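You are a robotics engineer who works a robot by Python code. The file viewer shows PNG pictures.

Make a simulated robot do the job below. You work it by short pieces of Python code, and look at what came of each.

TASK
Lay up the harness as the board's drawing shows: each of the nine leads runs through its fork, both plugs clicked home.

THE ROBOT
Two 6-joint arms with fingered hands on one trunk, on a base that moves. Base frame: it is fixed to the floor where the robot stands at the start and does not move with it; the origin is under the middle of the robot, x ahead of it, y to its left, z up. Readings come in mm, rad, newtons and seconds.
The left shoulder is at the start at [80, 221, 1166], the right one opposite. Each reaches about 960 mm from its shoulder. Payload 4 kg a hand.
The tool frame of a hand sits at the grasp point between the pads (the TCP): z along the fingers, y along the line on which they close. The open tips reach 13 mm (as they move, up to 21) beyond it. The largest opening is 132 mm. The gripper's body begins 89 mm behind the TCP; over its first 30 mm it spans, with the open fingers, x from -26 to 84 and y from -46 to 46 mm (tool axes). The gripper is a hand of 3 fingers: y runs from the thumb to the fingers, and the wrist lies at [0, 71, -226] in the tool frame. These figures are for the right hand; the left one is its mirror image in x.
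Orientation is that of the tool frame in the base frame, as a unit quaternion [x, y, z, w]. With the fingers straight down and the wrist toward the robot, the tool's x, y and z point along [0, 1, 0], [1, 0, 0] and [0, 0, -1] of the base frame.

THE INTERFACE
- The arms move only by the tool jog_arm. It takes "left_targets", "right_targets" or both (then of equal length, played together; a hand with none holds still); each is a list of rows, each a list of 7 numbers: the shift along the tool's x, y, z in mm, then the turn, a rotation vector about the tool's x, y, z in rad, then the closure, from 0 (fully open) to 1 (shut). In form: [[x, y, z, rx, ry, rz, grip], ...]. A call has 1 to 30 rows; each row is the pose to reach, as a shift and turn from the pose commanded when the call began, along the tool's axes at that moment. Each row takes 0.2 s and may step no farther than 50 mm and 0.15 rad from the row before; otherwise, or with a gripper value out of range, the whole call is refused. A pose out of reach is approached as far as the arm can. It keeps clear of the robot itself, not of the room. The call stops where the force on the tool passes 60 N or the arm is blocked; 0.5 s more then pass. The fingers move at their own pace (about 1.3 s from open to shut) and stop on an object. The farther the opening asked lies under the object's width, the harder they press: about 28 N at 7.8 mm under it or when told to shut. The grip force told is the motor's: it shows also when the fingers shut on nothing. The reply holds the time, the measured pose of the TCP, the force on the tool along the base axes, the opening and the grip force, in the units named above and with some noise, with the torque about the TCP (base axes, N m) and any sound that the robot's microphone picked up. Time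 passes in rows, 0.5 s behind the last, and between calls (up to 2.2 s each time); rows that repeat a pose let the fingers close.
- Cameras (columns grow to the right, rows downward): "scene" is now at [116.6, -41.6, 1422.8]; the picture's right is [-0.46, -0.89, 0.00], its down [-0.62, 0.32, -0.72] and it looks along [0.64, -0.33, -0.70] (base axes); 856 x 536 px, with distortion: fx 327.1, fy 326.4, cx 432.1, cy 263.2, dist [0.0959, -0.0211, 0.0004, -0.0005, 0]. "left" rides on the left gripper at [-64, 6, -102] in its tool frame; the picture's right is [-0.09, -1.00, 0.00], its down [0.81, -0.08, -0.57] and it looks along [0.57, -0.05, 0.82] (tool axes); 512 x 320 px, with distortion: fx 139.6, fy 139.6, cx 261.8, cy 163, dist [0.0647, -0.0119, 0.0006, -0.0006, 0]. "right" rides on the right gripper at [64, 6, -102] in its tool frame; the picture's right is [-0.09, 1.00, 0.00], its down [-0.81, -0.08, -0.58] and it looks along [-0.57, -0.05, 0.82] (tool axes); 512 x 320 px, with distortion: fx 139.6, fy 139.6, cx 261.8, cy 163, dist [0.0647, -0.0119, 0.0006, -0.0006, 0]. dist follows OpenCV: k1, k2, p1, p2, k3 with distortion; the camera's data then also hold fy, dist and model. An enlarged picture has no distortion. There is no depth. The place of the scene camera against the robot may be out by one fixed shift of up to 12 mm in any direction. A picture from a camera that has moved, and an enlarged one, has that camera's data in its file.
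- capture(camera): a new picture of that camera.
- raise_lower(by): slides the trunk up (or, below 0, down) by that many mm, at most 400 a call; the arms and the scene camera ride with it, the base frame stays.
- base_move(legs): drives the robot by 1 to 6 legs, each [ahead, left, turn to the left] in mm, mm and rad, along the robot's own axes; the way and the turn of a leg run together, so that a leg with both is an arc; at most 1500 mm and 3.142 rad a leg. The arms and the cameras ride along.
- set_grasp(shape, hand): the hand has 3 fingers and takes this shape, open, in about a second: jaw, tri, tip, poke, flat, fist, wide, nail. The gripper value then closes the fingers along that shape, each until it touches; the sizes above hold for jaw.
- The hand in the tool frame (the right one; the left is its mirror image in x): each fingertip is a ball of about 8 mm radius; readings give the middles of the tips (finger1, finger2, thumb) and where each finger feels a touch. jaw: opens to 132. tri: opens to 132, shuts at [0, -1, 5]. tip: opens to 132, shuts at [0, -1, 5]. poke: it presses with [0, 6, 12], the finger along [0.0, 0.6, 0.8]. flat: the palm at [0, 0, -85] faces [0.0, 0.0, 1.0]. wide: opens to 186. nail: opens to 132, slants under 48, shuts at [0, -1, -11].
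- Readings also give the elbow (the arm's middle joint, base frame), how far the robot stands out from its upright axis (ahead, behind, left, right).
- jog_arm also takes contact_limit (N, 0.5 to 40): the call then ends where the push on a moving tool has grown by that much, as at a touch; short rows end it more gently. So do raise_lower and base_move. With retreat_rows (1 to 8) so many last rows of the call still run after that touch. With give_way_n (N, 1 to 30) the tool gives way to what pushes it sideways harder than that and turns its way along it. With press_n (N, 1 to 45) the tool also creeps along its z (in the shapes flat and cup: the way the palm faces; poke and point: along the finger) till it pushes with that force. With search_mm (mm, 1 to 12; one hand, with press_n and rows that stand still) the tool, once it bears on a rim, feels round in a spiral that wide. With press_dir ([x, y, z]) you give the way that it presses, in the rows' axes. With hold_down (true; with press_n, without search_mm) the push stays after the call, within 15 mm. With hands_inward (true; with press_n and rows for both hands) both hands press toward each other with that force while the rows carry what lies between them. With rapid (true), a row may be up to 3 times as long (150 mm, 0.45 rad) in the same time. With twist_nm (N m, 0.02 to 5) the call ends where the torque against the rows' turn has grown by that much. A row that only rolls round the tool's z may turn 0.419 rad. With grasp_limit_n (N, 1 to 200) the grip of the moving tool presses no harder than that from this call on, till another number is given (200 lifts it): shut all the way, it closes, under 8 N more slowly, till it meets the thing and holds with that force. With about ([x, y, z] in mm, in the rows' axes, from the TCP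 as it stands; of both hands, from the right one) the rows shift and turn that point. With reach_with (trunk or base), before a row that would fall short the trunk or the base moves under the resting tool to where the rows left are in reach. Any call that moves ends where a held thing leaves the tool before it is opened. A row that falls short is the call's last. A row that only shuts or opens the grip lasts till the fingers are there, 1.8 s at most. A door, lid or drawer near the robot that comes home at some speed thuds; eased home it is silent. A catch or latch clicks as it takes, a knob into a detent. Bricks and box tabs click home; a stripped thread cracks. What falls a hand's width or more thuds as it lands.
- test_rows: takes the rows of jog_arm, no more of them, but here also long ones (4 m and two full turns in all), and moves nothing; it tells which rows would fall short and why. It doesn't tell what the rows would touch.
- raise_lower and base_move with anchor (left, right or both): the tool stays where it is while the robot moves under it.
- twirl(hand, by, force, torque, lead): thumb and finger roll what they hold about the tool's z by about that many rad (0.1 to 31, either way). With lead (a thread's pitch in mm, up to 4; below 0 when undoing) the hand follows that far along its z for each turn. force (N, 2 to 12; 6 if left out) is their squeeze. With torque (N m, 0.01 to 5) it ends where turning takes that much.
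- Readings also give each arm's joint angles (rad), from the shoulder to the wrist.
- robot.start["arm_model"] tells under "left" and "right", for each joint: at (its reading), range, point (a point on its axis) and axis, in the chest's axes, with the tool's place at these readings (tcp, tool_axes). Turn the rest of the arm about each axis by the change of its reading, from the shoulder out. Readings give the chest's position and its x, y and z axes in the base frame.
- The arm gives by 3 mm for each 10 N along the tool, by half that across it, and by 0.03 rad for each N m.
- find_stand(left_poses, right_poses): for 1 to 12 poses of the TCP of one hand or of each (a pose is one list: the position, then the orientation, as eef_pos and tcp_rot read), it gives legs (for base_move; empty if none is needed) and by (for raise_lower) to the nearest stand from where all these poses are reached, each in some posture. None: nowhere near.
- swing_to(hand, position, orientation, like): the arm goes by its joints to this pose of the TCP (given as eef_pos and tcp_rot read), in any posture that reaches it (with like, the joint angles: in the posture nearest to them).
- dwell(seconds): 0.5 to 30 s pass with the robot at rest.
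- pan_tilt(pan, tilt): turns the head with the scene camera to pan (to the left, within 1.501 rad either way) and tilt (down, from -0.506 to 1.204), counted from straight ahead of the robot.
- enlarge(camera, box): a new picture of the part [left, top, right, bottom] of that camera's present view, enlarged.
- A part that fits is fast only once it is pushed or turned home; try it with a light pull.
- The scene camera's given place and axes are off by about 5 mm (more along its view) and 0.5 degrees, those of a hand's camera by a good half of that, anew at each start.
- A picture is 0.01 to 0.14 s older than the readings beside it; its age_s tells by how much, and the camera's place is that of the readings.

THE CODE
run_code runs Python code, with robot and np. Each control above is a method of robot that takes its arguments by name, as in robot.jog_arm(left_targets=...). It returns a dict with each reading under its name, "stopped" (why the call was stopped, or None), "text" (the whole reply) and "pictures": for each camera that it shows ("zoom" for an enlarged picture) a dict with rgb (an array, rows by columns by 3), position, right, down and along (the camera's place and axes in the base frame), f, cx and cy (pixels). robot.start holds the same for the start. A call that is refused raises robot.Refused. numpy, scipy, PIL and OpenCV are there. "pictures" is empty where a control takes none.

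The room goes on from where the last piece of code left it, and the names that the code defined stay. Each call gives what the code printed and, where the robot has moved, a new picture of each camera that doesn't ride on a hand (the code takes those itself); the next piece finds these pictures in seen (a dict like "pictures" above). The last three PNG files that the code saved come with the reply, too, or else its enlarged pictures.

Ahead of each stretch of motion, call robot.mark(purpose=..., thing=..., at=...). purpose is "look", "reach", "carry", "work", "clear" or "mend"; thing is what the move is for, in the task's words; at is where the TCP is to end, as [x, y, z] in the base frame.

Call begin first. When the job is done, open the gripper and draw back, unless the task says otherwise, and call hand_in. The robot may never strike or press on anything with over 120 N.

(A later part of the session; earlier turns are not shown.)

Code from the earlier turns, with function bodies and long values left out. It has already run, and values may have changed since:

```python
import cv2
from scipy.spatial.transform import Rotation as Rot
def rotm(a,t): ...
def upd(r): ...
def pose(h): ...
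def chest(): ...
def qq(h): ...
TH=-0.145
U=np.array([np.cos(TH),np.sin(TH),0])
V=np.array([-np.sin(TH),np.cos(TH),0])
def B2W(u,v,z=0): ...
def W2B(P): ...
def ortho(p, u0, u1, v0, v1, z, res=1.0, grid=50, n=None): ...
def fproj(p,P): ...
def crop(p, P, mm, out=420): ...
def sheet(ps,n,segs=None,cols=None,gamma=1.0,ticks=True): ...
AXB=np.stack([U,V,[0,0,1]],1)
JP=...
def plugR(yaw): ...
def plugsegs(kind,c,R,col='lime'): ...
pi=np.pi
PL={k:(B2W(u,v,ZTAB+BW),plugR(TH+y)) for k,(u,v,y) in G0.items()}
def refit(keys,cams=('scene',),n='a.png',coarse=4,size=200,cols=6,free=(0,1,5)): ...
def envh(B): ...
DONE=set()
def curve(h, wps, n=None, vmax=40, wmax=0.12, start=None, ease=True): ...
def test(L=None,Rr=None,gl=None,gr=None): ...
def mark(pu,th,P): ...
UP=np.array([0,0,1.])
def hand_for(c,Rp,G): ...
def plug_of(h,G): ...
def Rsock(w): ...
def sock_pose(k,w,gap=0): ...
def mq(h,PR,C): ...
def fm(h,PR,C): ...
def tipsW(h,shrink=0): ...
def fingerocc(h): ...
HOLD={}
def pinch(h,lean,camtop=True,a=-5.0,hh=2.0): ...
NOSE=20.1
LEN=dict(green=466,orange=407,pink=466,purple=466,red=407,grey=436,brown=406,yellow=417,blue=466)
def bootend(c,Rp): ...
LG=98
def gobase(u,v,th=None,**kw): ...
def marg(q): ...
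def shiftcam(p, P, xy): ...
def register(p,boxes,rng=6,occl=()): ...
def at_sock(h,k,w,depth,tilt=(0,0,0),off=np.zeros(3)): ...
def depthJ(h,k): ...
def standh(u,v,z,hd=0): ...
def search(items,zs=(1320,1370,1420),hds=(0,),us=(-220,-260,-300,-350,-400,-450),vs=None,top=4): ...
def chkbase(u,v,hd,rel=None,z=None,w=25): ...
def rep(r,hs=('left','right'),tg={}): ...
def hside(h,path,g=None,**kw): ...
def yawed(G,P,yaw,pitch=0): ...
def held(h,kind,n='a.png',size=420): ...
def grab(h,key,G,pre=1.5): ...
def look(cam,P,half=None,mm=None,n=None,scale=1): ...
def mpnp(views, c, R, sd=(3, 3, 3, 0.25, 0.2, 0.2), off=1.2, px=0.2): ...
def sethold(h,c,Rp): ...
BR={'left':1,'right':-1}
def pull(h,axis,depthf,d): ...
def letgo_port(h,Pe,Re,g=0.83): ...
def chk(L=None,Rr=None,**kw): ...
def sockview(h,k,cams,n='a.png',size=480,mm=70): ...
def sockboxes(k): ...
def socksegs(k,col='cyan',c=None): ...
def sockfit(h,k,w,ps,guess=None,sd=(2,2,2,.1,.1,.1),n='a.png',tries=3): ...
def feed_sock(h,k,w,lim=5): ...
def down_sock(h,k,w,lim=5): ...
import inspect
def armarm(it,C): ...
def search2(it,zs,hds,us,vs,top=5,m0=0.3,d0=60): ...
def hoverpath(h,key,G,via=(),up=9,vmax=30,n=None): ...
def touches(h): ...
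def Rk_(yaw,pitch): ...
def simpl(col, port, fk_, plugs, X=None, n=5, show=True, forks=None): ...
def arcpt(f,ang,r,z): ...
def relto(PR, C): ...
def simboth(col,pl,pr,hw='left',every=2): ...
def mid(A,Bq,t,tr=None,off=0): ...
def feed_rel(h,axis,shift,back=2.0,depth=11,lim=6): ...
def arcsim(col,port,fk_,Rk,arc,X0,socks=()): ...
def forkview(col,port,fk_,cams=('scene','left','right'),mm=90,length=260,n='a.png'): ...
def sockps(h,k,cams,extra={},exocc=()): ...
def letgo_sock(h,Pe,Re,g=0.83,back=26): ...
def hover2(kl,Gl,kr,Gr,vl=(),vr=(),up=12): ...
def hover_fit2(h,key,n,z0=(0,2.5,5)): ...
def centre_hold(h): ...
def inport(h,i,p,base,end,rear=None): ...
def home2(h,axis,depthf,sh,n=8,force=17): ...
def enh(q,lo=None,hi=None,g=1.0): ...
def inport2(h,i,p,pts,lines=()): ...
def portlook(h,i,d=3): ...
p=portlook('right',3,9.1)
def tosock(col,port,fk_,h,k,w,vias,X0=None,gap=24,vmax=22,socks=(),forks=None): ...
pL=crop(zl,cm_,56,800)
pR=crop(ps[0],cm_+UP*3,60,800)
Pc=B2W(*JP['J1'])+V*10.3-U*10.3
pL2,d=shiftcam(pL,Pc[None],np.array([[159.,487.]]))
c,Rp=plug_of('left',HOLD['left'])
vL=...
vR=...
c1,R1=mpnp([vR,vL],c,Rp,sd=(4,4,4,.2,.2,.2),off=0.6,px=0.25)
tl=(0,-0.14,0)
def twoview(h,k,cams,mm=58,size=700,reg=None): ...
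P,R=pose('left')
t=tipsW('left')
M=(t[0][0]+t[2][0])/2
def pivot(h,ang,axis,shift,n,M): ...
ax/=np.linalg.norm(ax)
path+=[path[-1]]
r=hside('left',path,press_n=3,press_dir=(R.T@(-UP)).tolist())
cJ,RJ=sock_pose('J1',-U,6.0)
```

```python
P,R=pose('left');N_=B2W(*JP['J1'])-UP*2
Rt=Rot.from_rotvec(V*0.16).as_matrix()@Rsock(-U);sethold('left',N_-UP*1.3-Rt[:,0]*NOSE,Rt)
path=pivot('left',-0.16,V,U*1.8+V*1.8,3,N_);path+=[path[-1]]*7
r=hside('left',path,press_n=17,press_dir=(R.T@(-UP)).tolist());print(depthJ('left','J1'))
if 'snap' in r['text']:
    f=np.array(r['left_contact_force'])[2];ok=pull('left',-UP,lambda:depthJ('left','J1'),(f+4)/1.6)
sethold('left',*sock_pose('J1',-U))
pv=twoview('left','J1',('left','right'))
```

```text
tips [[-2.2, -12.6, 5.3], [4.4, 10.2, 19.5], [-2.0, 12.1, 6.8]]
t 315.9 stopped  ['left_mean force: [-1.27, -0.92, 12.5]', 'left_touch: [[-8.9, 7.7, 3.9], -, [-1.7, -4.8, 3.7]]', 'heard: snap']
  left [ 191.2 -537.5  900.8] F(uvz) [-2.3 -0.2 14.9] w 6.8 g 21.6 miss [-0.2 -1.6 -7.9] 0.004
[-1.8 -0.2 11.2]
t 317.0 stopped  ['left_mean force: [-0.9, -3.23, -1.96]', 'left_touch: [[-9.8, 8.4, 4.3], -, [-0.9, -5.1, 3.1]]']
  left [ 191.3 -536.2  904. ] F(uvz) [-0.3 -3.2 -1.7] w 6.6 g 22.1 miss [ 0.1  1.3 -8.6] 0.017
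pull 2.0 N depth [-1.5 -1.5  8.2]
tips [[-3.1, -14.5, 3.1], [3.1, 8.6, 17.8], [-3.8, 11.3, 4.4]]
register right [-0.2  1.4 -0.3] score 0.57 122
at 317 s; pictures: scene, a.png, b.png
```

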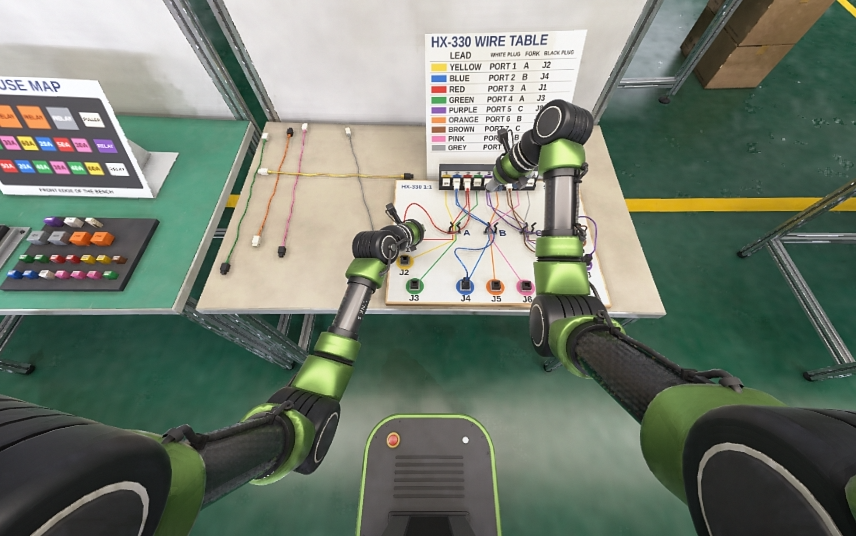

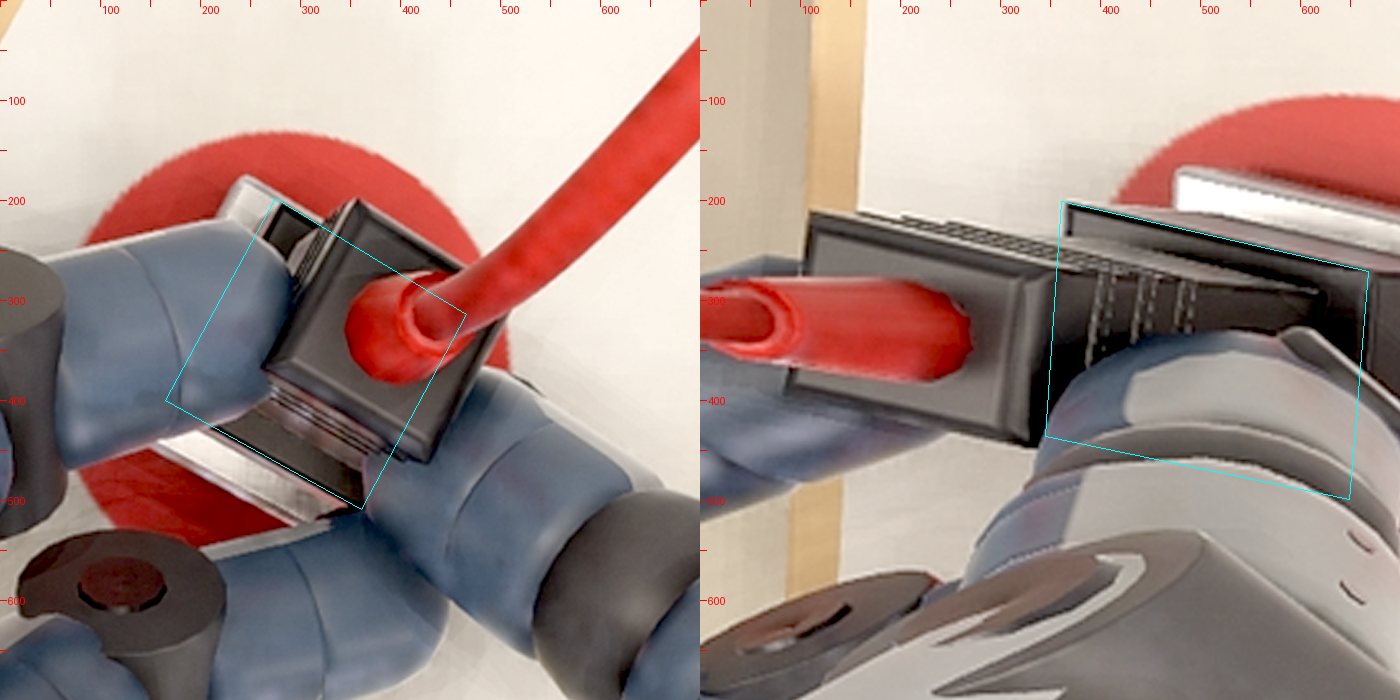

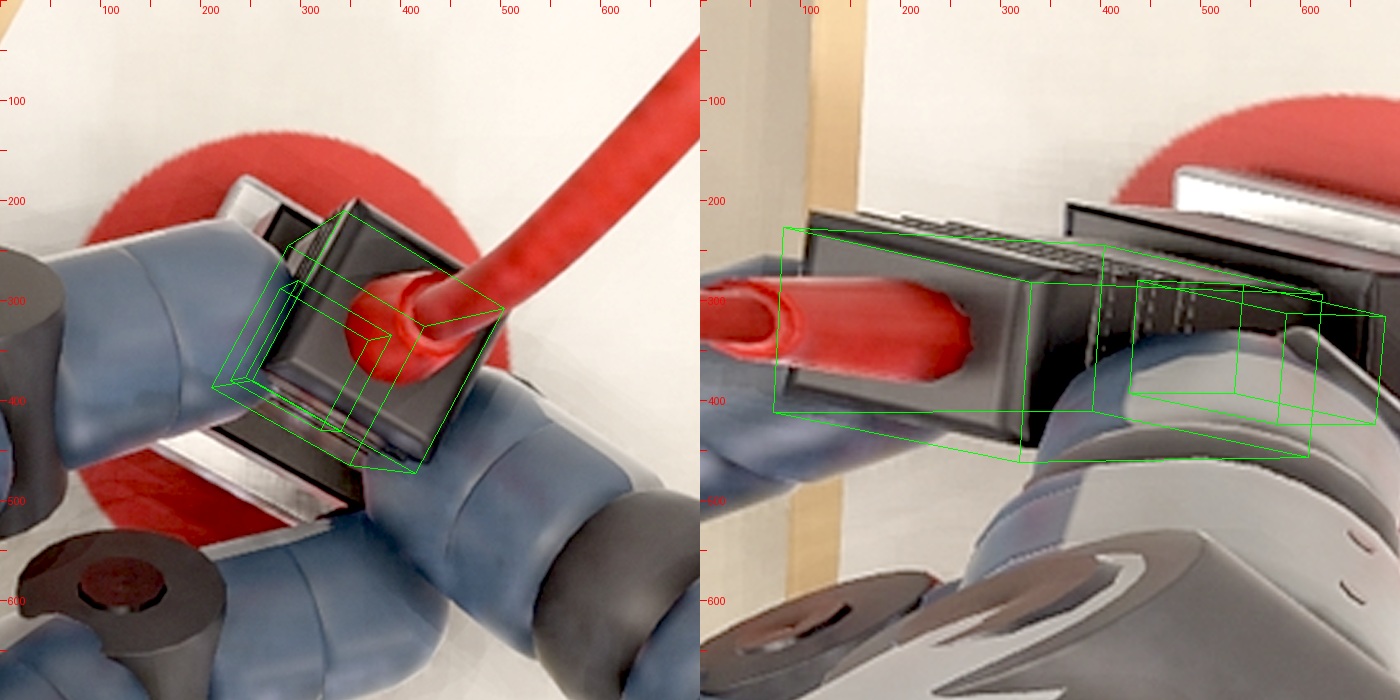

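```python
DONE.add('J1')
refit([('yellow','w'),('yellow','k')],n=None)
c,Rp=PL['yellow','k'];sg=plugsegs('k',c,Rp)
for u,z,col in((440,871.3,'red'),(440,853,'cyan')): sg.append((B2W(u,-485,z),B2W(u,-580,z),col))
ps=[look(cm,c,mm=220) for cm in('scene','right','left')]
sheet([crop(p,c,130,460) for p in ps],'a.png',sg)
p=look('scene',B2W(420,-280,855),mm=900);ortho(p,0,720,-620,80,857,res=0.8,n='b.png')
import inspect;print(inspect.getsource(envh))
```

```text
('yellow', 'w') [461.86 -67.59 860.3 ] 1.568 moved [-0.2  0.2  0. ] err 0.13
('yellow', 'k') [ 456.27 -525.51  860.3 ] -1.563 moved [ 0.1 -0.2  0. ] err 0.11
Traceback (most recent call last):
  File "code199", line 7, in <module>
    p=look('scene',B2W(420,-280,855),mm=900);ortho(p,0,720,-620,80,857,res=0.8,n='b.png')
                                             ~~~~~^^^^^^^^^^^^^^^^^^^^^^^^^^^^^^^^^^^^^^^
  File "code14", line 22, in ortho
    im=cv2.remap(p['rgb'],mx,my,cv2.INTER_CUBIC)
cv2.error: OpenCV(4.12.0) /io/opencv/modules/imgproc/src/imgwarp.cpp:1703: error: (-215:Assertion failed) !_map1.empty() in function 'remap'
at 317 s; pictures: a.png
```

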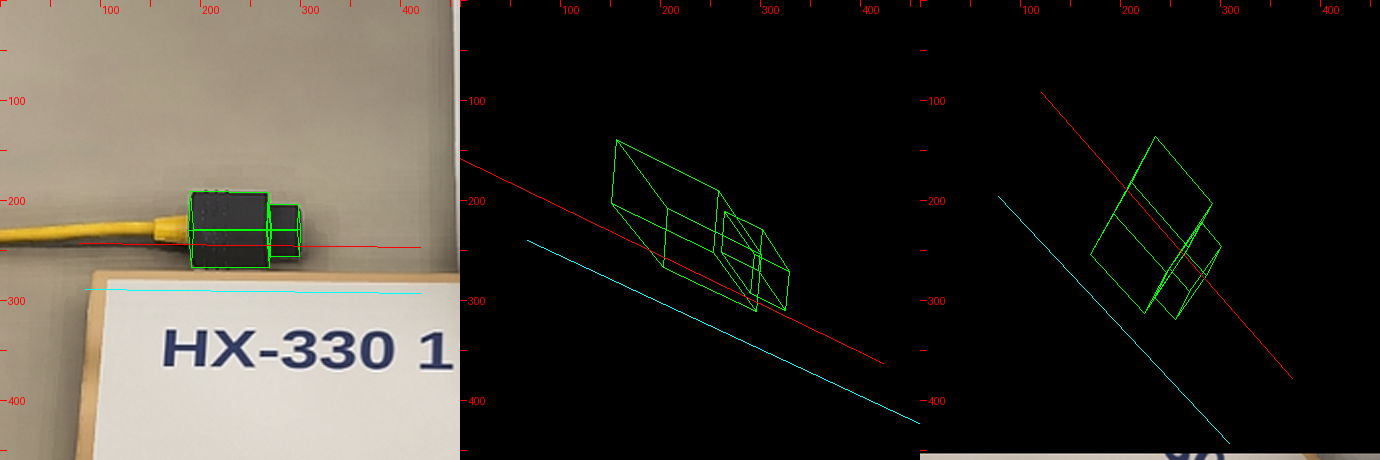

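```python
p=look('scene',B2W(400,-250,855),mm=1100);ortho(p,-20,740,120,-620,857,res=0.8,n='b.png');
```

```text
at 317 s; pictures: b.png
```

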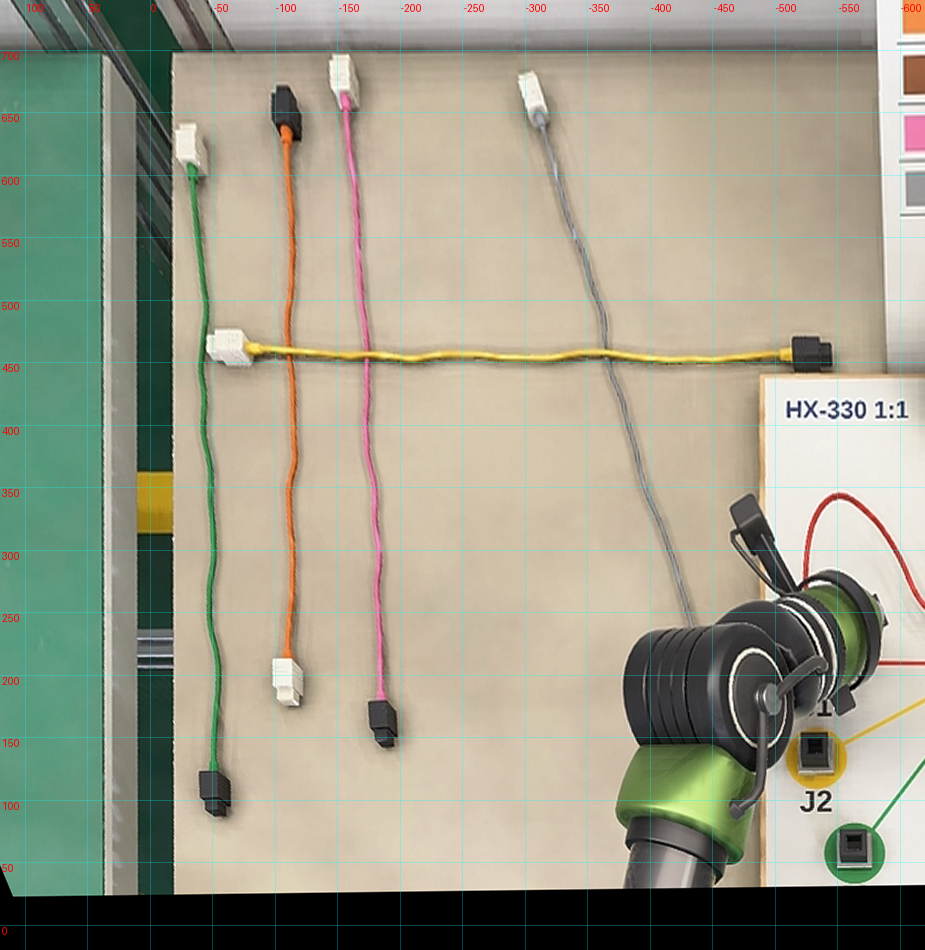

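```python
GW=pinch('left',1.0,True,a=-6.0);GK=pinch('right',.85,False,a=-6.0)
cW,RW=PL['yellow','w'];cK,RK=PL['yellow','k']
it=[('left',yawed(GW,B2W(455,-35,1000),pi/2-0.6)),('right',hand_for(cK+V*62,RK,GK)),('left',hand_for(cW,RW,GW))]
for bl in(1,-1):
    BR['left']=bl
    o=search2(it,(1400,1450),(-.3,0,.3,.6),(-270,-310,-350),(-150,-250,-350,-450,-550,-620),top=6,d0=35)
    if o: C=standh(*o[0][1:5]);print([fm(h,PR,C) for h,PR in it])
BR['left']=1
print(qq('left'),qq('right'))
```

```text
[-0.26  0.08  0.    1.59 -2.64  0.77 -1.25] [ 0.02  0.49  0.    1.58  0.57 -1.89  1.25]
at 317 s; pictures: none, as the robot has not moved
```

```python
for bl in(1,-1):
    BR['left']=bl
    for j in(0,2):
        o=search([it[j]],zs=(1400,1450),hds=(-.3,0,.3,.6),us=(-270,-310,-350),vs=(-150,-250,-350,-450,-550),top=3);print('L',bl,j,o,fm(*it[j],standh(*o[0][1:5])))
BR['left']=1
for br in(1,-1):
    BR['right']=br
    for ct in(False,True):
        itm=('right',hand_for(cK+V*62,RK,pinch('right',.85,ct,a=-6)))
        o=search([itm],zs=(1400,1450),hds=(-.3,0,.3,.6),us=(-270,-310,-350),vs=(-150,-250,-350,-450,-550),top=3);print('R',br,ct,o,fm(*itm,standh(*o[0][1:5])))
BR['right']=-1
```

```text
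L 1 0 [(0.31, -270, -150, 1450, 0.3, [0.31]), (0.3, -350, -150, 1450, 0, [0.3]), (0.29, -310, -150, 1400, 0.3, [0.29])] 0.31 [-0.7, 0.8, 0.8, 2.6, 0.9, -0.7]
L 1 2 [(0.51, -270, -350, 1400, -0.3, [0.51]), (0.45, -270, -250, 1400, -0.3, [0.45]), (0.43, -270, -450, 1400, -0.3, [0.43])] 0.51 [0.1, 0.5, 0.9, 2.4, 1.0, -0.3]
L -1 0 [(0.89, -310, -250, 1400, 0, [0.89]), (0.89, -310, -450, 1400, 0, [0.89]), (0.88, -350, -550, 1400, -0.3, [0.88])] 0.89 [-0.2, 0.5, 1.3, -0.4, -1.1, 2.1]
L -1 2 [(0.48, -270, -550, 1400, -0.3, [0.48]), (0.32, -270, -450, 1400, -0.3, [0.32]), (0.26, -270, -550, 1450, -0.3, [0.26])] 0.48 [0.5, 0.5, 0.9, -0.6, -0.8, 2.5]
R 1 False [(0.16, -270, -150, 1450, 0.6, [0.16]), (0.12, -310, -150, 1400, 0.6, [0.12]), (0.11, -270, -250, 1450, 0.6, [0.11])] 0.16 [0.6, 0.6, 0.6, 2.7, 1.8, -2.5]
R 1 True [(0.45, -310, -350, 1450, 0.6, [0.45]), (0.44, -270, -450, 1400, 0.6, [0.44]), (0.43, -270, -350, 1400, 0.3, [0.43])] 0.45 [0.3, 0.6, 0.7, 2.4, 1.0, -0.0]
R -1 False [(0.16, -270, -150, 1450, 0.6, [0.16]), (0.12, -310, -150, 1400, 0.6, [0.12]), (0.12, -270, -250, 1450, 0.6, [0.12])] 0.16 [0.6, 0.6, 0.6, -0.5, -1.8, 0.6]
R -1 True [(0.45, -270, -150, 1400, 0.6, [0.45]), (0.42, -310, -150, 1400, 0.6, [0.42]), (0.36, -350, -150, 1400, 0.6, [0.36])] 0.45 [0.6, 0.3, 1.3, -0.5, -1.1, 2.5]
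at 317 s; pictures: none, as the robot has not moved
```

```python
GW=pinch('right',1.0,True,a=-6.0)
iw=('right',hand_for(cW,RW,GW))
for z in(1250,1300,1350,1400,1450):
    o=search([iw],zs=(z,),hds=(0,.2,.4,.6,.8),us=(-270,-300,-330),vs=(-50,-150,-250,-350,-450,-550),top=4);print(o,fm(*iw,standh(*o[0][1:5])))
```

```text
[(0.26, -270, -450, 1250, 0.6, [0.26]), (0.2, -270, -350, 1250, 0.4, [0.2]), (0.19, -300, -450, 1250, 0.8, [0.19]), (0.14, -270, -450, 1250, 0.8, [0.14])] 0.26 [0.1, 1.0, 0.6, 0.8, -1.7, -0.1]
[(0.24, -270, -450, 1300, 0.8, [0.24]), (0.21, -300, -350, 1300, 0.6, [0.21]), (0.17, -330, -350, 1300, 0.8, [0.17]), (0.16, -270, -350, 1300, 0.6, [0.16])] 0.24 [0.3, 0.8, 0.8, 0.8, -1.8, -0.1]
[(0.27, -270, -350, 1350, 0.6, [0.27]), (0.22, -300, -350, 1350, 0.8, [0.22]), (0.21, -270, -450, 1350, 0.8, [0.21]), (0.18, -300, -250, 1350, 0.6, [0.18])] 0.27 [0.2, 0.8, 0.6, 0.8, -1.7, -0.3]
[(0.29, -270, -350, 1400, 0.8, [0.29]), (0.25, -270, -250, 1400, 0.6, [0.25]), (0.2, -300, -250, 1400, 0.8, [0.2]), (0.11, -270, -250, 1400, 0.8, [0.11])] 0.29 [0.5, 0.7, 0.7, 0.8, -1.7, -0.4]
[(0.23, -270, -250, 1450, 0.8, [0.23]), (0.16, -270, -150, 1450, 0.8, [0.16]), (0.12, -270, -50, 1450, 0.8, [0.12]), (-9.0, -270, -50, 1450, 0, [-9.0])] 0.23 [0.6, 0.7, 0.5, 0.7, -1.7, -0.6]
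at 317 s; pictures: none, as the robot has not moved
```

```python
GK=pinch('left',.85,False,a=-5.5,hh=2.8)
def Rw_(yaw,pitch): return plugR(TH+yaw)@rotm([0,1,0],pitch)
def hang(col,cB,Rp,it=400,Wp=250):
    # free-hanging lead under a held plug: returns the far plug's centre (bench)
    p0,t0=bootend(B2W(*cB),Rp);L=LEN[col]+2;N=60;h=L/N;th0=np.arctan2(t0[2],np.hypot(*t0[:2]));d=t0[:2]/np.hypot(*t0[:2])
    from scipy.optimize import minimize
    def E(th):
        z=np.cumsum(np.sin(th))*h;return LG**3/2*np.sum(np.diff(np.r_[th0,th])**2)/h+z.sum()*h+Wp*(z[-1]+21*np.sin(th[-1]))
    th=minimize(lambda x:E(x)/1e4,np.linspace(th0,-pi/2,N)).x;r=np.cos(th).sum()*h+21*np.cos(th[-1])
    return np.r_[p0[:2]+d*r,p0[2]+np.sin(th).sum()*h+21*np.sin(th[-1])],th[-1]
for pt in(-.6,-.9,-1.2): print(pt,hang('yellow',(0,0,0),Rw_(0,pt)))
for SY in((-275,-330,1400,.75),(-275,-280,1400,.7),(-275,-380,1350,.7),(-275,-230,1450,.8)):
    C=standh(*SY);hd=SY[3]
    its=[iw,('right',hand_for(B2W(458,-130,1030),Rw_(1.4,-.2),GW)),('right',hand_for(B2W(456,-260,1200),Rw_(1.1,-.55),GW)),('right',hand_for(B2W(456,-390,1310),Rw_(.8,-.9),GW)),('right',hand_for(B2W(230,-180,1390),Rw_(hd,-.9),GW))]
    for dy in(-.7,0,.7): its.append(('left',hand_for(B2W(190,-215,945),Rsock(-Rw_(hd+dy,0)[:,0]),GK)))
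    print(SY,[fm(h,PR,C) for h,PR in its])
```

```text
-0.6 (array([ -51.13,    0.  , -444.39]), np.float64(-1.5706219100325267))
-0.9 (array([ -36.76,    0.  , -452.87]), np.float64(-1.5706779169764595))
-1.2 (array([ -20.83,   -0.  , -458.48]), np.float64(-1.5707320318521225))
(-275, -330, 1400, 0.75) ['0.28 [0.4, 0.7, 0.6, 0.7, -1.7, -0.4]', '0.01 [0.6, 0.5, 1.4, 1.1, -2.0, -0.0]', '0.09 [0.9, 0.3, 1.9, 1.5, -1.9, 0.3]', '0.34 [1.1, 0.3, 2.1, 1.7, -1.7, 0.3]', '-0.31 [0.3, -0.0, 2.9, 0.9, -1.4, 0.8]', '0.17 [-0.9, 0.0, 1.9, -2.7, 0.9, -1.2]', '0.40 [-1.2, 0.2, 1.7, 2.5, 1.0, -0.0]', '0.57 [-1.3, 0.5, 1.2, 2.0, 1.4, 0.6]']
(-275, -280, 1400, 0.7) ['0.24 [0.5, 0.7, 0.6, 0.7, -1.8, -0.5]', '-0.06 [0.6, 0.5, 1.4, 1.1, -2.1, -0.0]', '0.03 [0.9, 0.4, 1.9, 1.5, -2.0, 0.3]', '0.28 [1.2, 0.3, 2.0, 1.7, -1.7, 0.3]', '-0.35 [0.5, -0.0, 2.9, 1.0, -1.4, 0.8]', '0.09 [-1.0, 0.0, 1.9, -2.8, 0.8, -1.2]', '0.45 [-1.3, 0.2, 1.7, 2.4, 1.0, 0.0]', '0.55 [-1.3, 0.6, 1.1, 2.0, 1.5, 0.6]']
(-275, -380, 1350, 0.7) ['0.29 [0.3, 0.8, 0.6, 0.8, -1.7, -0.3]', '0.05 [0.4, 0.5, 1.4, 1.1, -2.0, 0.1]', '0.18 [0.7, 0.4, 1.9, 1.4, -1.8, 0.4]', '0.42 [0.9, 0.4, 2.1, 1.6, -1.6, 0.4]', '-0.24 [-0.0, 0.3, 2.8, 0.5, -1.5, 1.0]', '0.30 [-0.7, 0.0, 2.0, -2.6, 1.1, -1.3]', '0.20 [-1.1, 0.1, 1.9, 2.7, 1.0, -0.3]', '0.57 [-1.1, 0.4, 1.5, 2.1, 1.4, 0.4]']
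(-275, -230, 1450, 0.8) ['0.21 [0.7, 0.7, 0.5, 0.7, -1.7, -0.6]', '-0.11 [0.8, 0.4, 1.4, 1.0, -2.1, -0.2]', '-0.09 [1.2, 0.3, 1.7, 1.5, -2.1, 0.1]', '0.13 [1.4, 0.3, 1.8, 1.8, -1.9, 0.1]', '-0.25 [1.1, -0.3, 2.8, 1.7, -1.6, 0.5]', '-0.15 [-1.2, 0.1, 1.6, -3.0, 0.6, -0.9]', '0.44 [-1.4, 0.3, 1.3, 2.2, 1.0, 0.3]', '-9.00']
at 317 s; pictures: none, as the robot has not moved
```

```python
def okB(q): return q is not None and q[4]<0
res=[]
for SY in((-275,-330,1400,.75),(-275,-380,1350,.7),(-275,-350,1350,.6),(-275,-430,1300,.7)):
    C=standh(*SY);m0=marg(mq(*iw,C))
    for u in(200,280,360,420):
      for v in(-80,-160,-240):
        for th in(0,.4,.8,1.57):
          for pt in(-.6,-1.0):
            off=hang('yellow',(0,0,0),Rw_(th,pt))[0] if (th,pt) not in globals().setdefault('HG',{}) else HG[th,pt];HG[th,pt]=off
            cB=np.array([u,v,925.]);qr=mq('right',hand_for(B2W(*(cB-off)),Rw_(th,pt),GW),C)
            thl=th if th<1 else th-pi/2
            qs=[mq('left',hand_for(B2W(*cB),Rsock(-Rw_(thl+d,0)[:,0]),GK),C) for d in(-.2,0,.2)]
            ml=min(marg(q) if okB(q) else -1 for q in qs)
            res.append((round(min(m0,marg(qr),ml),2),SY,u,v,th,pt,round(marg(qr),2),round(ml,2)))
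res.sort(key=lambda a:-a[0])
for a in res[:14]: print(a)
```

```text
(np.float64(0.29), (-275, -380, 1350, 0.7), 200, -80, 0, -0.6, np.float64(0.35), np.float64(0.37))
(np.float64(0.29), (-275, -380, 1350, 0.7), 200, -80, 0, -1.0, np.float64(0.34), np.float64(0.37))
(np.float64(0.29), (-275, -380, 1350, 0.7), 200, -80, 1.57, -1.0, np.float64(0.33), np.float64(0.38))
(np.float64(0.29), (-275, -380, 1350, 0.7), 280, -80, 0, -0.6, np.float64(0.43), np.float64(0.36))
(np.float64(0.29), (-275, -380, 1350, 0.7), 280, -80, 0, -1.0, np.float64(0.41), np.float64(0.36))
(np.float64(0.29), (-275, -380, 1350, 0.7), 280, -80, 1.57, -1.0, np.float64(0.49), np.float64(0.36))
(np.float64(0.29), (-275, -380, 1350, 0.7), 360, -80, 0, -0.6, np.float64(0.56), np.float64(0.38))
(np.float64(0.29), (-275, -380, 1350, 0.7), 360, -80, 0, -1.0, np.float64(0.54), np.float64(0.38))
(np.float64(0.29), (-275, -380, 1350, 0.7), 360, -80, 1.57, -1.0, np.float64(0.43), np.float64(0.38))
(np.float64(0.29), (-275, -380, 1350, 0.7), 420, -80, 0, -0.6, np.float64(0.64), np.float64(0.43))
(np.float64(0.29), (-275, -380, 1350, 0.7), 420, -80, 0, -1.0, np.float64(0.66), np.float64(0.43))
(np.float64(0.29), (-275, -380, 1350, 0.7), 420, -80, 1.57, -1.0, np.float64(0.38), np.float64(0.43))
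(np.float64(0.29), (-275, -380, 1350, 0.7), 420, -160, 0, -0.6, np.float64(0.47), np.float64(0.29))
(np.float64(0.29), (-275, -380, 1350, 0.7), 420, -160, 0, -1.0, np.float64(0.44), np.float64(0.29))
at 317 s; pictures: none, as the robot has not moved
```

```python
SY=(-275,-380,1350,.7);CY=standh(*SY)
P,R=pose('left');Pe=B2W(110,-545,1090);Re=hand_for(B2W(0,0,0),Rsock(-Rw_(-0.45,0)[:,0]),GK)[1]
print(fm('left',(Pe,Re),chest()))
mark('clear','red lead black plug',Pe)
r=letgo_sock('left',Pe,Re)
sheet([crop(look('scene',B2W(230,-610,900),mm=420),B2W(230,-610,900),260,600),crop(look('right',B2W(230,-610,900),mm=460),B2W(230,-610,900),260,600)],'a.png',ticks=False)
chkbase(SY[0],SY[1],SY[3])
```

```text
0.36 [-0.1, -0.0, 2.2, -2.3, 1.4, -1.5]
left 10 rows; joint margin 0.18@3 jump 0.10 clear tips 18@0 fingers 46 body 65 cam 129 arm 181 q_end [-0.13 -0.01  0.    2.2  -2.31  1.38 -1.5 ]
arm-arm 172@7
t 320.7 stopped  []
  left [ 108.3 -543.9 1092.2] F(uvz) [-0.5 -0.4  0.4] w 23.7 g 0.0 miss [-1.7  1.1  2.2] 0.008
base way {'left': (173, 23, 0.36, [105.0, 19.0, 1090.0]), 'right': (163, 0, 0.12, [370.0, -79.0, 1050.0])}
at 321 s; pictures: scene, a.png
```

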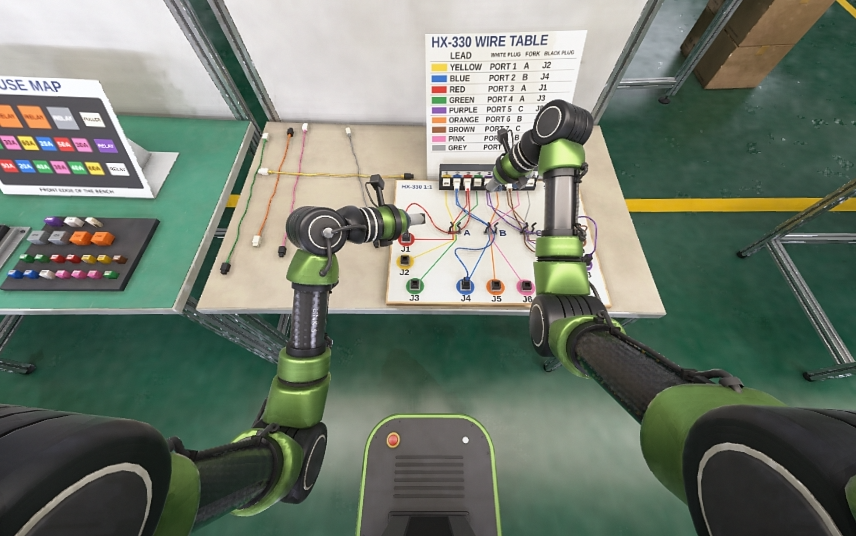

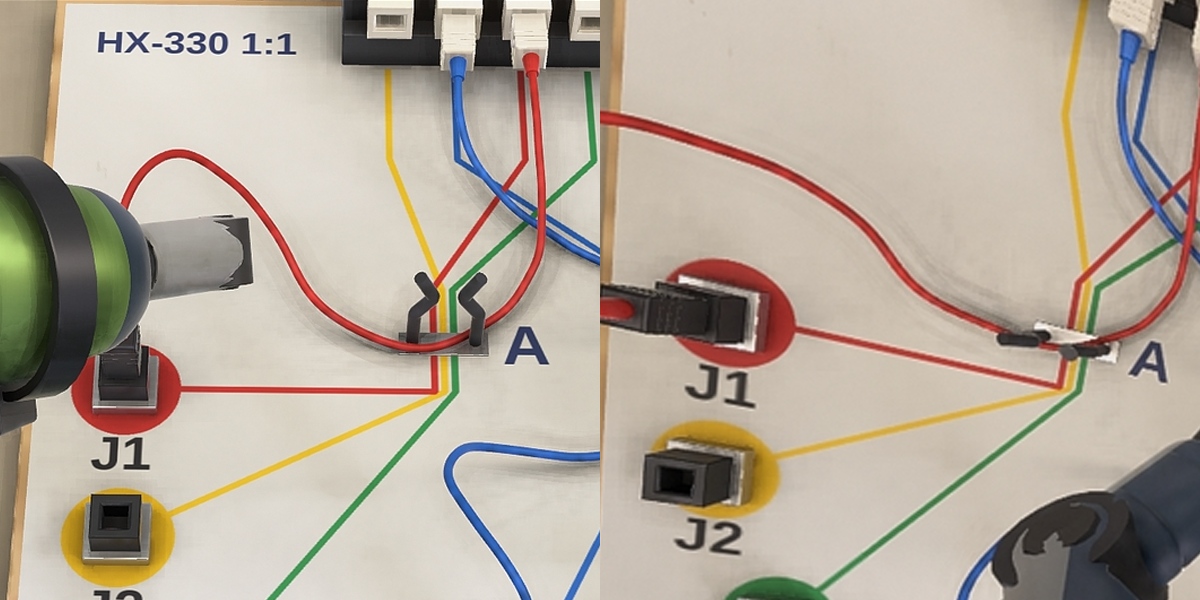

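```python
mark('reach','yellow lead white plug',iw[1][0])
r=gobase(SY[0],SY[1],TH+SY[3])
if not r['stopped']:
    r=upd(robot.raise_lower(by=float(SY[2]-chest()[0][2])));rep(r)
    refit([('yellow','w')],cams=('right',),n='a.png',size=400,coarse=6)
    Pg,Rg_=hand_for(*PL['yellow','w'],GW)
    pr=curve('right',[mid(pose('right'),(Pg+UP*55,Rg_),.6,.7,UP*10),(Pg+UP*40,Rg_),(Pg+UP*12,Rg_)],vmax=28)
    print(chk(None,pr),test(None,pr))
```

```text
t 323.8 stopped  []
  left [ 101.1   14.3 1091.8] F(uvz) [-0.4  0.4  0. ] w 23.7 g 0.0
  right [ 365.2  -84.4 1051.1] F(uvz) [ 0.3  0.  -0.3] w 22.6 g 0.0
base [-279.05 -387.4 ] 0.7000000000000001
t 325.8 stopped  []
  left [101.6  15.  992.5] F(uvz) [ 0.3 -0.2 -0.1] w 23.7 g 0.1
  right [364.6 -83.4 951.1] F(uvz) [ 1.   0.1 -1.1] w 22.6 g 0.0
('yellow', 'w') [460.12 -66.86 860.3 ] 1.545 moved [-1.7  0.7  0. ] err 0.17
right 11 rows; joint margin 0.12@5 jump 0.20 clear tips -8@10 fingers 5 body 29 cam 89 arm 110 q_end [ 0.29  0.77  0.    0.67  0.8  -1.72 -0.25]
arm-arm 180@0
test: every row is in reach
True True
at 326 s; pictures: scene, a.png
```

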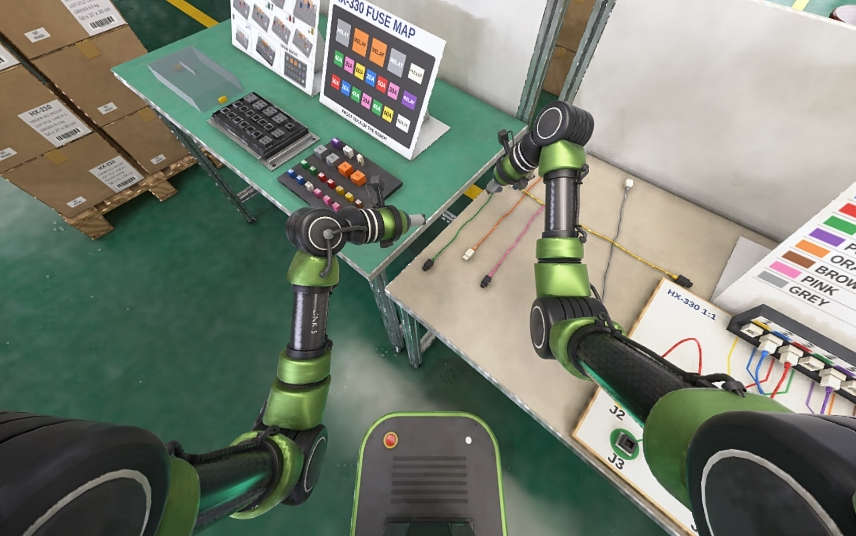

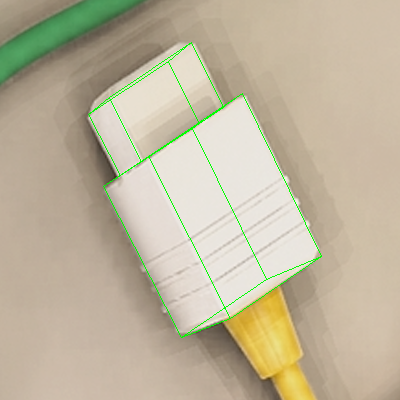

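```python
r=hside('right',pr,0.835)
rw,pw=hover_fit2('right',('yellow','w'),'a.png',z0=(-1.5,0,1.5))
```

```text
t 328.7 stopped  []
  right [458.4 -74.8 879.2] F(uvz) [-0.3  0.1  0. ] w 22.6 g 0.0 miss [ 2.2 -1.8 -1.6] 0.006
  [-1.3 -3.6  5. ] 1.444 err 0.147
  [ 1.4 -0.4 -0.2] 1.516 err 0.103
  [ 1.3 -0.4 -0.2] 1.516 err 0.099
at 329 s; pictures: scene, a.png
```

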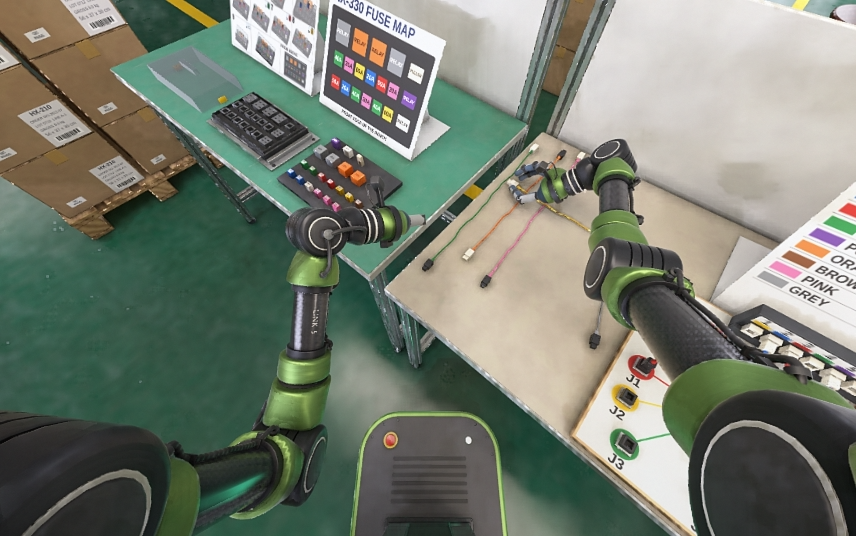

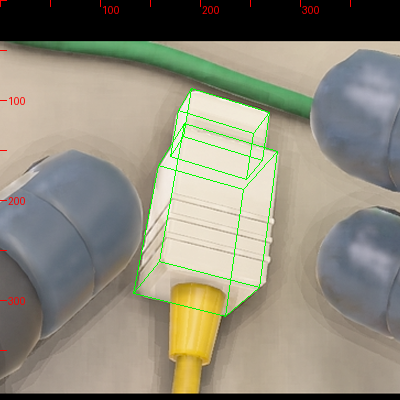

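```python
PL['yellow','w']=(rw[1][1],plugR(TH+1.535))
r=grab('right',('yellow','w'),GW,pre=1.6);centre_hold('right')
held('right','w','a.png')
H=HOLD['right'];off=hang('yellow',(0,0,0),Rw_(0.1,-.8))[0];print(off)
cT=np.array([400,-150,930.])-off
wp=[(B2W(461,-72,915),Rw_(1.5,-.05)),(B2W(456,-135,1040),Rw_(1.25,-.3)),(B2W(456,-240,1200),Rw_(.9,-.6)),(B2W(456,-320,1320),Rw_(.55,-.8)),(B2W(450,-290,1375),Rw_(.35,-.8)),(B2W(*cT),Rw_(.1,-.8))]
pr=curve('right',[hand_for(c,R_,H) for c,R_ in wp],vmax=24,wmax=0.08)
print(chk(None,pr),len(pr))
```

```text
t 331.3 stopped stopped in row 11 (right hand): the force on the tool changed by as much as ['right_touch: [-, -, [-3.8, -18.9, 14.6]]']
  right [456.4 -72.4 873.1] F(uvz) [-0.1 -0.1  1.5] w 17.9 g 0.0 miss [-1.2  0.9  8.4] 0.01
touch at 4.5 over the planned grasp
t 333.0 stopped  ['right_touch: [-, [-8.9, 11.6, 4.4], [-2.4, -2.9, 2.6]]']
  right [457.  -72.1 869.7] F(uvz) [-1.2 -1.   0.5] w 11.3 g 22.3 miss [ 0.7  0.3 -0.8] 0.003
[[1.0, 8.9, 18.5], [-4.3, -14.3, 3.4], [-6.3, 12.4, 6.1]]
right contacts [[-4.2, -10.3, 5.1], [-4.6, 5.7, 5.3]]
tips [[1.0, 10.5, 18.5], [-4.3, -12.7, 3.4], [-6.3, 14.0, 6.1]]
[ -41.54   -4.17 -450.34]
right 34 rows; joint margin 0.14@25 jump 0.15 clear tips -7@0 fingers 5 body 29 cam 89 arm 76 q_end [-0.11  0.58  0.    2.16 -0.17 -1.25  1.18]
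arm-arm 204@33
right plug clearance min -5@0 end 504
True 34
at 333 s; pictures: scene, a.png
```

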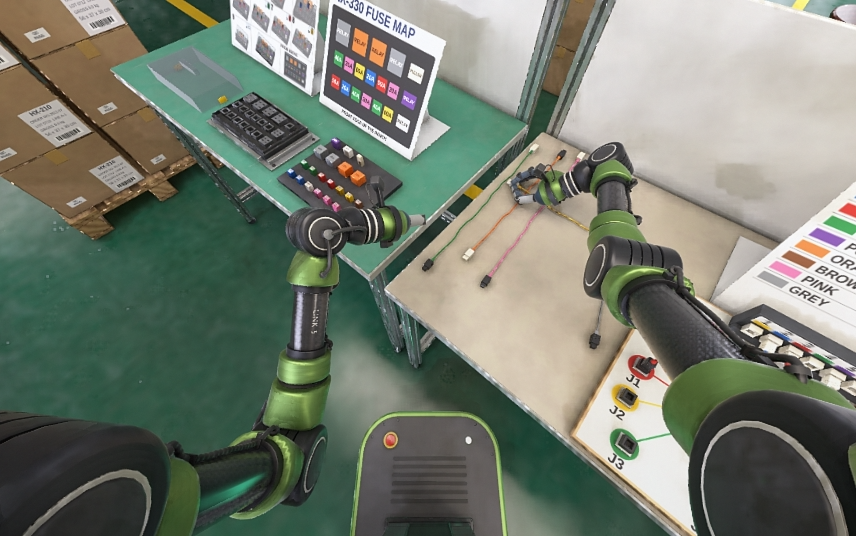

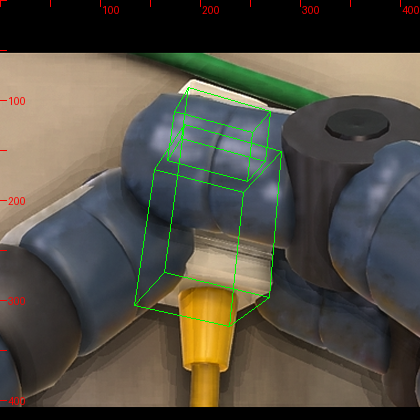

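```python
wp=[(B2W(461,-72,915),Rw_(1.5,-.05)),(B2W(458,-140,1040),Rw_(1.25,-.3)),(B2W(462,-260,1190),Rw_(.9,-.6)),(B2W(475,-350,1255),Rw_(.65,-.75))]
pa=curve('right',[hand_for(c,R_,H) for c,R_ in wp],vmax=34,wmax=0.1)
wp2=[(B2W(482,-368,1290),Rw_(.55,-.8)),(B2W(484,-365,1330),Rw_(.5,-.8)),(B2W(484,-360,1360),Rw_(.45,-.8))]
pa2=curve('right',[hand_for(c,R_,H) for c,R_ in wp2],vmax=12,start=pa[-1],ease=False)
pr=pa+pa2;print(len(pr))
if chk(None,pr) and test(None,pr):
    mark('carry','yellow lead',pr[-1][0])
    r=hside('right',pr)
    cB=W2B(plug_of('right',H)[0])+hang('yellow',(0,0,0),Rw_(.45,-.8))[0];print(cB)
    sheet([crop(look(cm,B2W(*cB),mm=400),B2W(*cB),250,500) for cm in('scene','left','right')],'a.png')
```

```text
26
right 26 rows; joint margin 0.19@4 jump 0.17 clear tips -2@0 fingers 11 body 34 cam 94 arm 72 q_end [ 0.7   0.46  0.    2.32  1.   -1.45  0.81]
arm-arm 293@0
right plug clearance min 1@0 end 484
test: every row is in reach
t 339.5 stopped  ['right_touch: [-, [-8.7, 9.1, 4.5], [-1.7, -4.9, 2.8]]']
  right [ 470.2 -359.  1364.4] F(uvz) [-1.1  0.   0. ] w 8.8 g 22.5 miss [-1.8  0.2  1.3] 0.006
[ 444.6  -377.93  911.08]
at 340 s; pictures: scene, a.png
```

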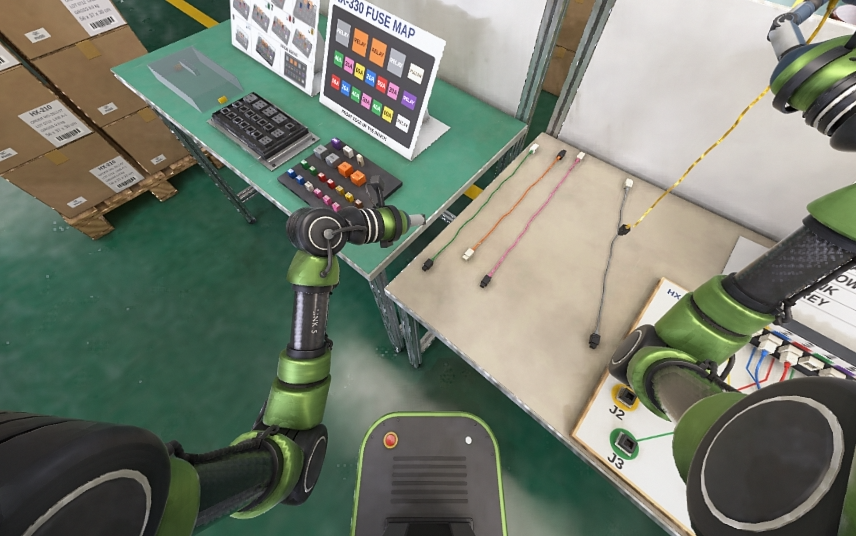

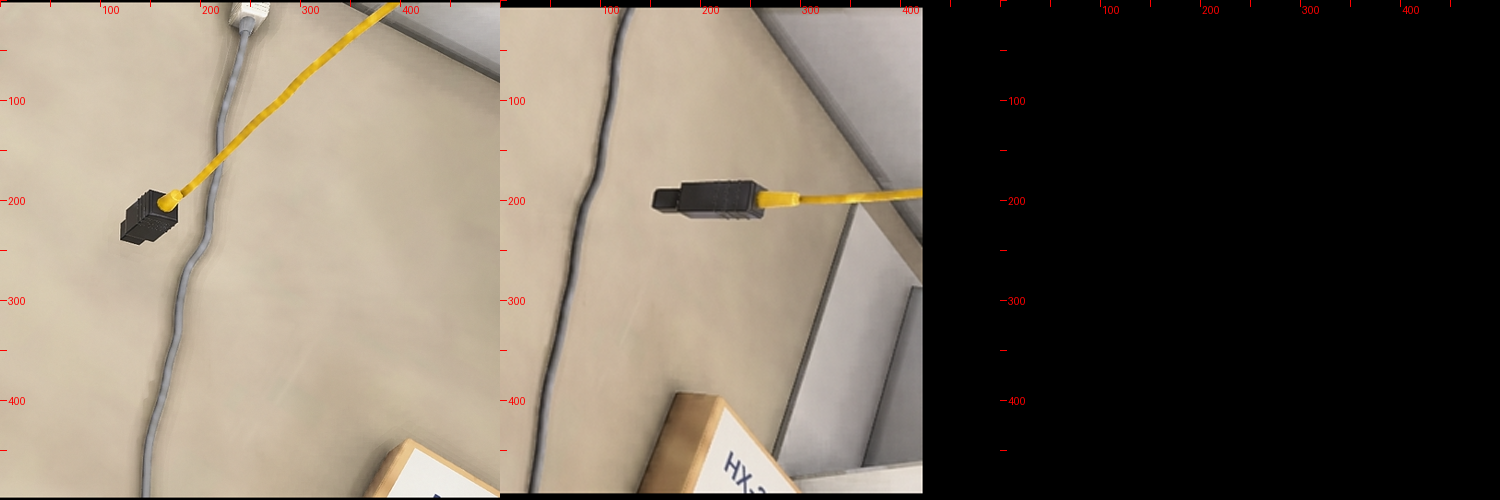

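```python
def findblack(p,P,rad):
    c=fproj(p,np.array(P,float))[0];k=p['f']/((P-p['position'])@p['along']);g=p['rgb'].astype(float)
    m=(g.max(2)<np.percentile(g.max(2),50)*0.48).astype(np.uint8);m=cv2.morphologyEx(m,cv2.MORPH_OPEN,np.ones((max(3,int(k*6)),)*2,np.uint8))
    n,lab,st,ce=cv2.connectedComponentsWithStats(m);best=None
    for i in range(1,n):
        a=st[i,4]/k**2;d=np.linalg.norm(ce[i]-c)/k
        if 180<a<800 and d<rad and (best is None or d<best[0]): best=(d,ce[i])
    return None if best is None else best[1]
def tri(obs):
    A=np.zeros((3,3));b=np.zeros(3)
    for p,xy in obs:
        d=p['along']+p['right']*(xy[0]-p['cx'])/p['f']+p['down']*(xy[1]-p['cy'])/p.get('fy',p['f']);d/=np.linalg.norm(d);M=np.eye(3)-np.outer(d,d);A+=M;b+=M@p['position']
    return np.linalg.solve(A,b)
Pk=B2W(*cB)
for i in range(3):
    ps=[look(cm,Pk,mm=420) for cm in('scene','left')];xy=[findblack(p,Pk,110) for p in ps]
    print(xy, None if any(x is None for x in xy) else W2B(tri(list(zip(ps,xy)))).round(1), robot.capture(camera='left')['text'][:40])
```

```text
[array([419.51, 309.12]), array([375.91, 167.15])] [ 435.9 -380.8  896.6] taken
[array([338.54, 250.41]), array([372.64, 131.49])] [ 430.  -333.8  910.9] taken
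[array([437.78, 251.31]), array([407.53, 146.57])] [ 452.4 -372.1  914.2] taken
at 343 s; pictures: 954_zoom.png, 957_zoom.png, 959_zoom.png
```

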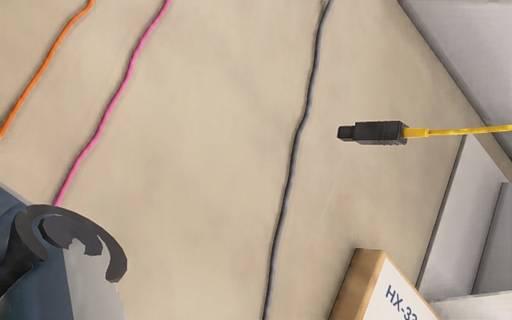

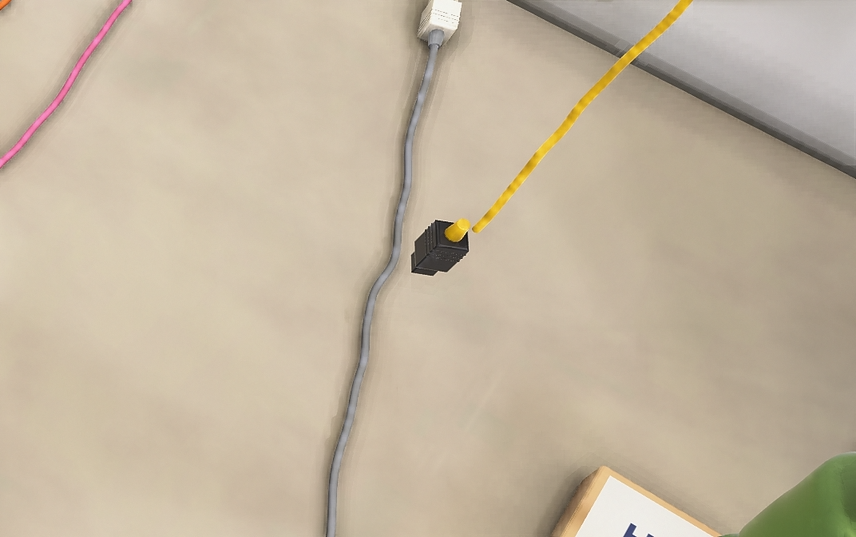

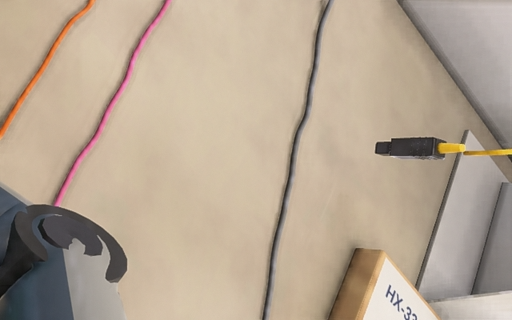

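```python
C=chest()
for u,v in((400,-240),(420,-230),(380,-250),(340,-250)):
    print(u,v,[fm('left',hand_for(B2W(u,v,873),Rsock(-Rw_(d,0)[:,0]),GK),C) for d in(-1.4,-1.0,-.6,-.2,.1)])
    print('   ',[fm('right',hand_for(B2W(*(np.array([u,v,873])-hang('yellow',(0,0,0),Rw_(th,-.8))[0])),Rw_(th,-.8),H),C) for th in(-.4,0)])
```

```text
400 -240 ['-9.00', '-9.00', '0.23 [-0.6, 0.8, 0.5, -2.0, 1.3, -2.4]', '0.66 [-0.7, 0.6, 1.0, -2.2, 0.9, -1.9]', '0.39 [-0.8, 0.6, 1.0, -2.5, 0.6, -1.5]']
    ['0.43 [-0.1, 0.5, 2.1, -0.7, -1.2, 1.5]', '0.25 [0.0, 0.4, 2.3, -0.1, -1.2, 1.2]']
420 -230 ['-9.00', '-9.00', '-9.00', '0.51 [-0.7, 0.7, 0.8, -2.1, 0.9, -2.0]', '0.46 [-0.8, 0.6, 0.9, -2.4, 0.6, -1.6]']
    ['0.50 [-0.1, 0.5, 2.1, -0.7, -1.2, 1.5]', '0.32 [0.0, 0.4, 2.2, -0.1, -1.1, 1.2]']
380 -250 ['-9.00', '-9.00', '0.47 [-0.6, 0.7, 0.8, -2.0, 1.3, -2.3]', '0.66 [-0.7, 0.5, 1.1, -2.2, 0.9, -1.9]', '0.33 [-0.8, 0.5, 1.1, -2.5, 0.7, -1.5]']
    ['0.36 [-0.2, 0.4, 2.2, -0.8, -1.3, 1.5]', '0.18 [0.0, 0.3, 2.4, -0.2, -1.2, 1.2]']
340 -250 ['-9.00', '0.08 [-0.6, 0.9, 0.4, -2.1, 1.6, -2.7]', '0.66 [-0.6, 0.6, 1.1, -2.0, 1.3, -2.2]', '0.62 [-0.7, 0.4, 1.3, -2.2, 1.0, -1.8]', '0.28 [-0.8, 0.4, 1.3, -2.6, 0.7, -1.4]']
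    ['0.28 [-0.2, 0.4, 2.3, -0.8, -1.3, 1.5]', '0.09 [-0.1, 0.3, 2.5, -0.2, -1.3, 1.2]']
at 343 s; pictures: none, as the robot has not moved
```

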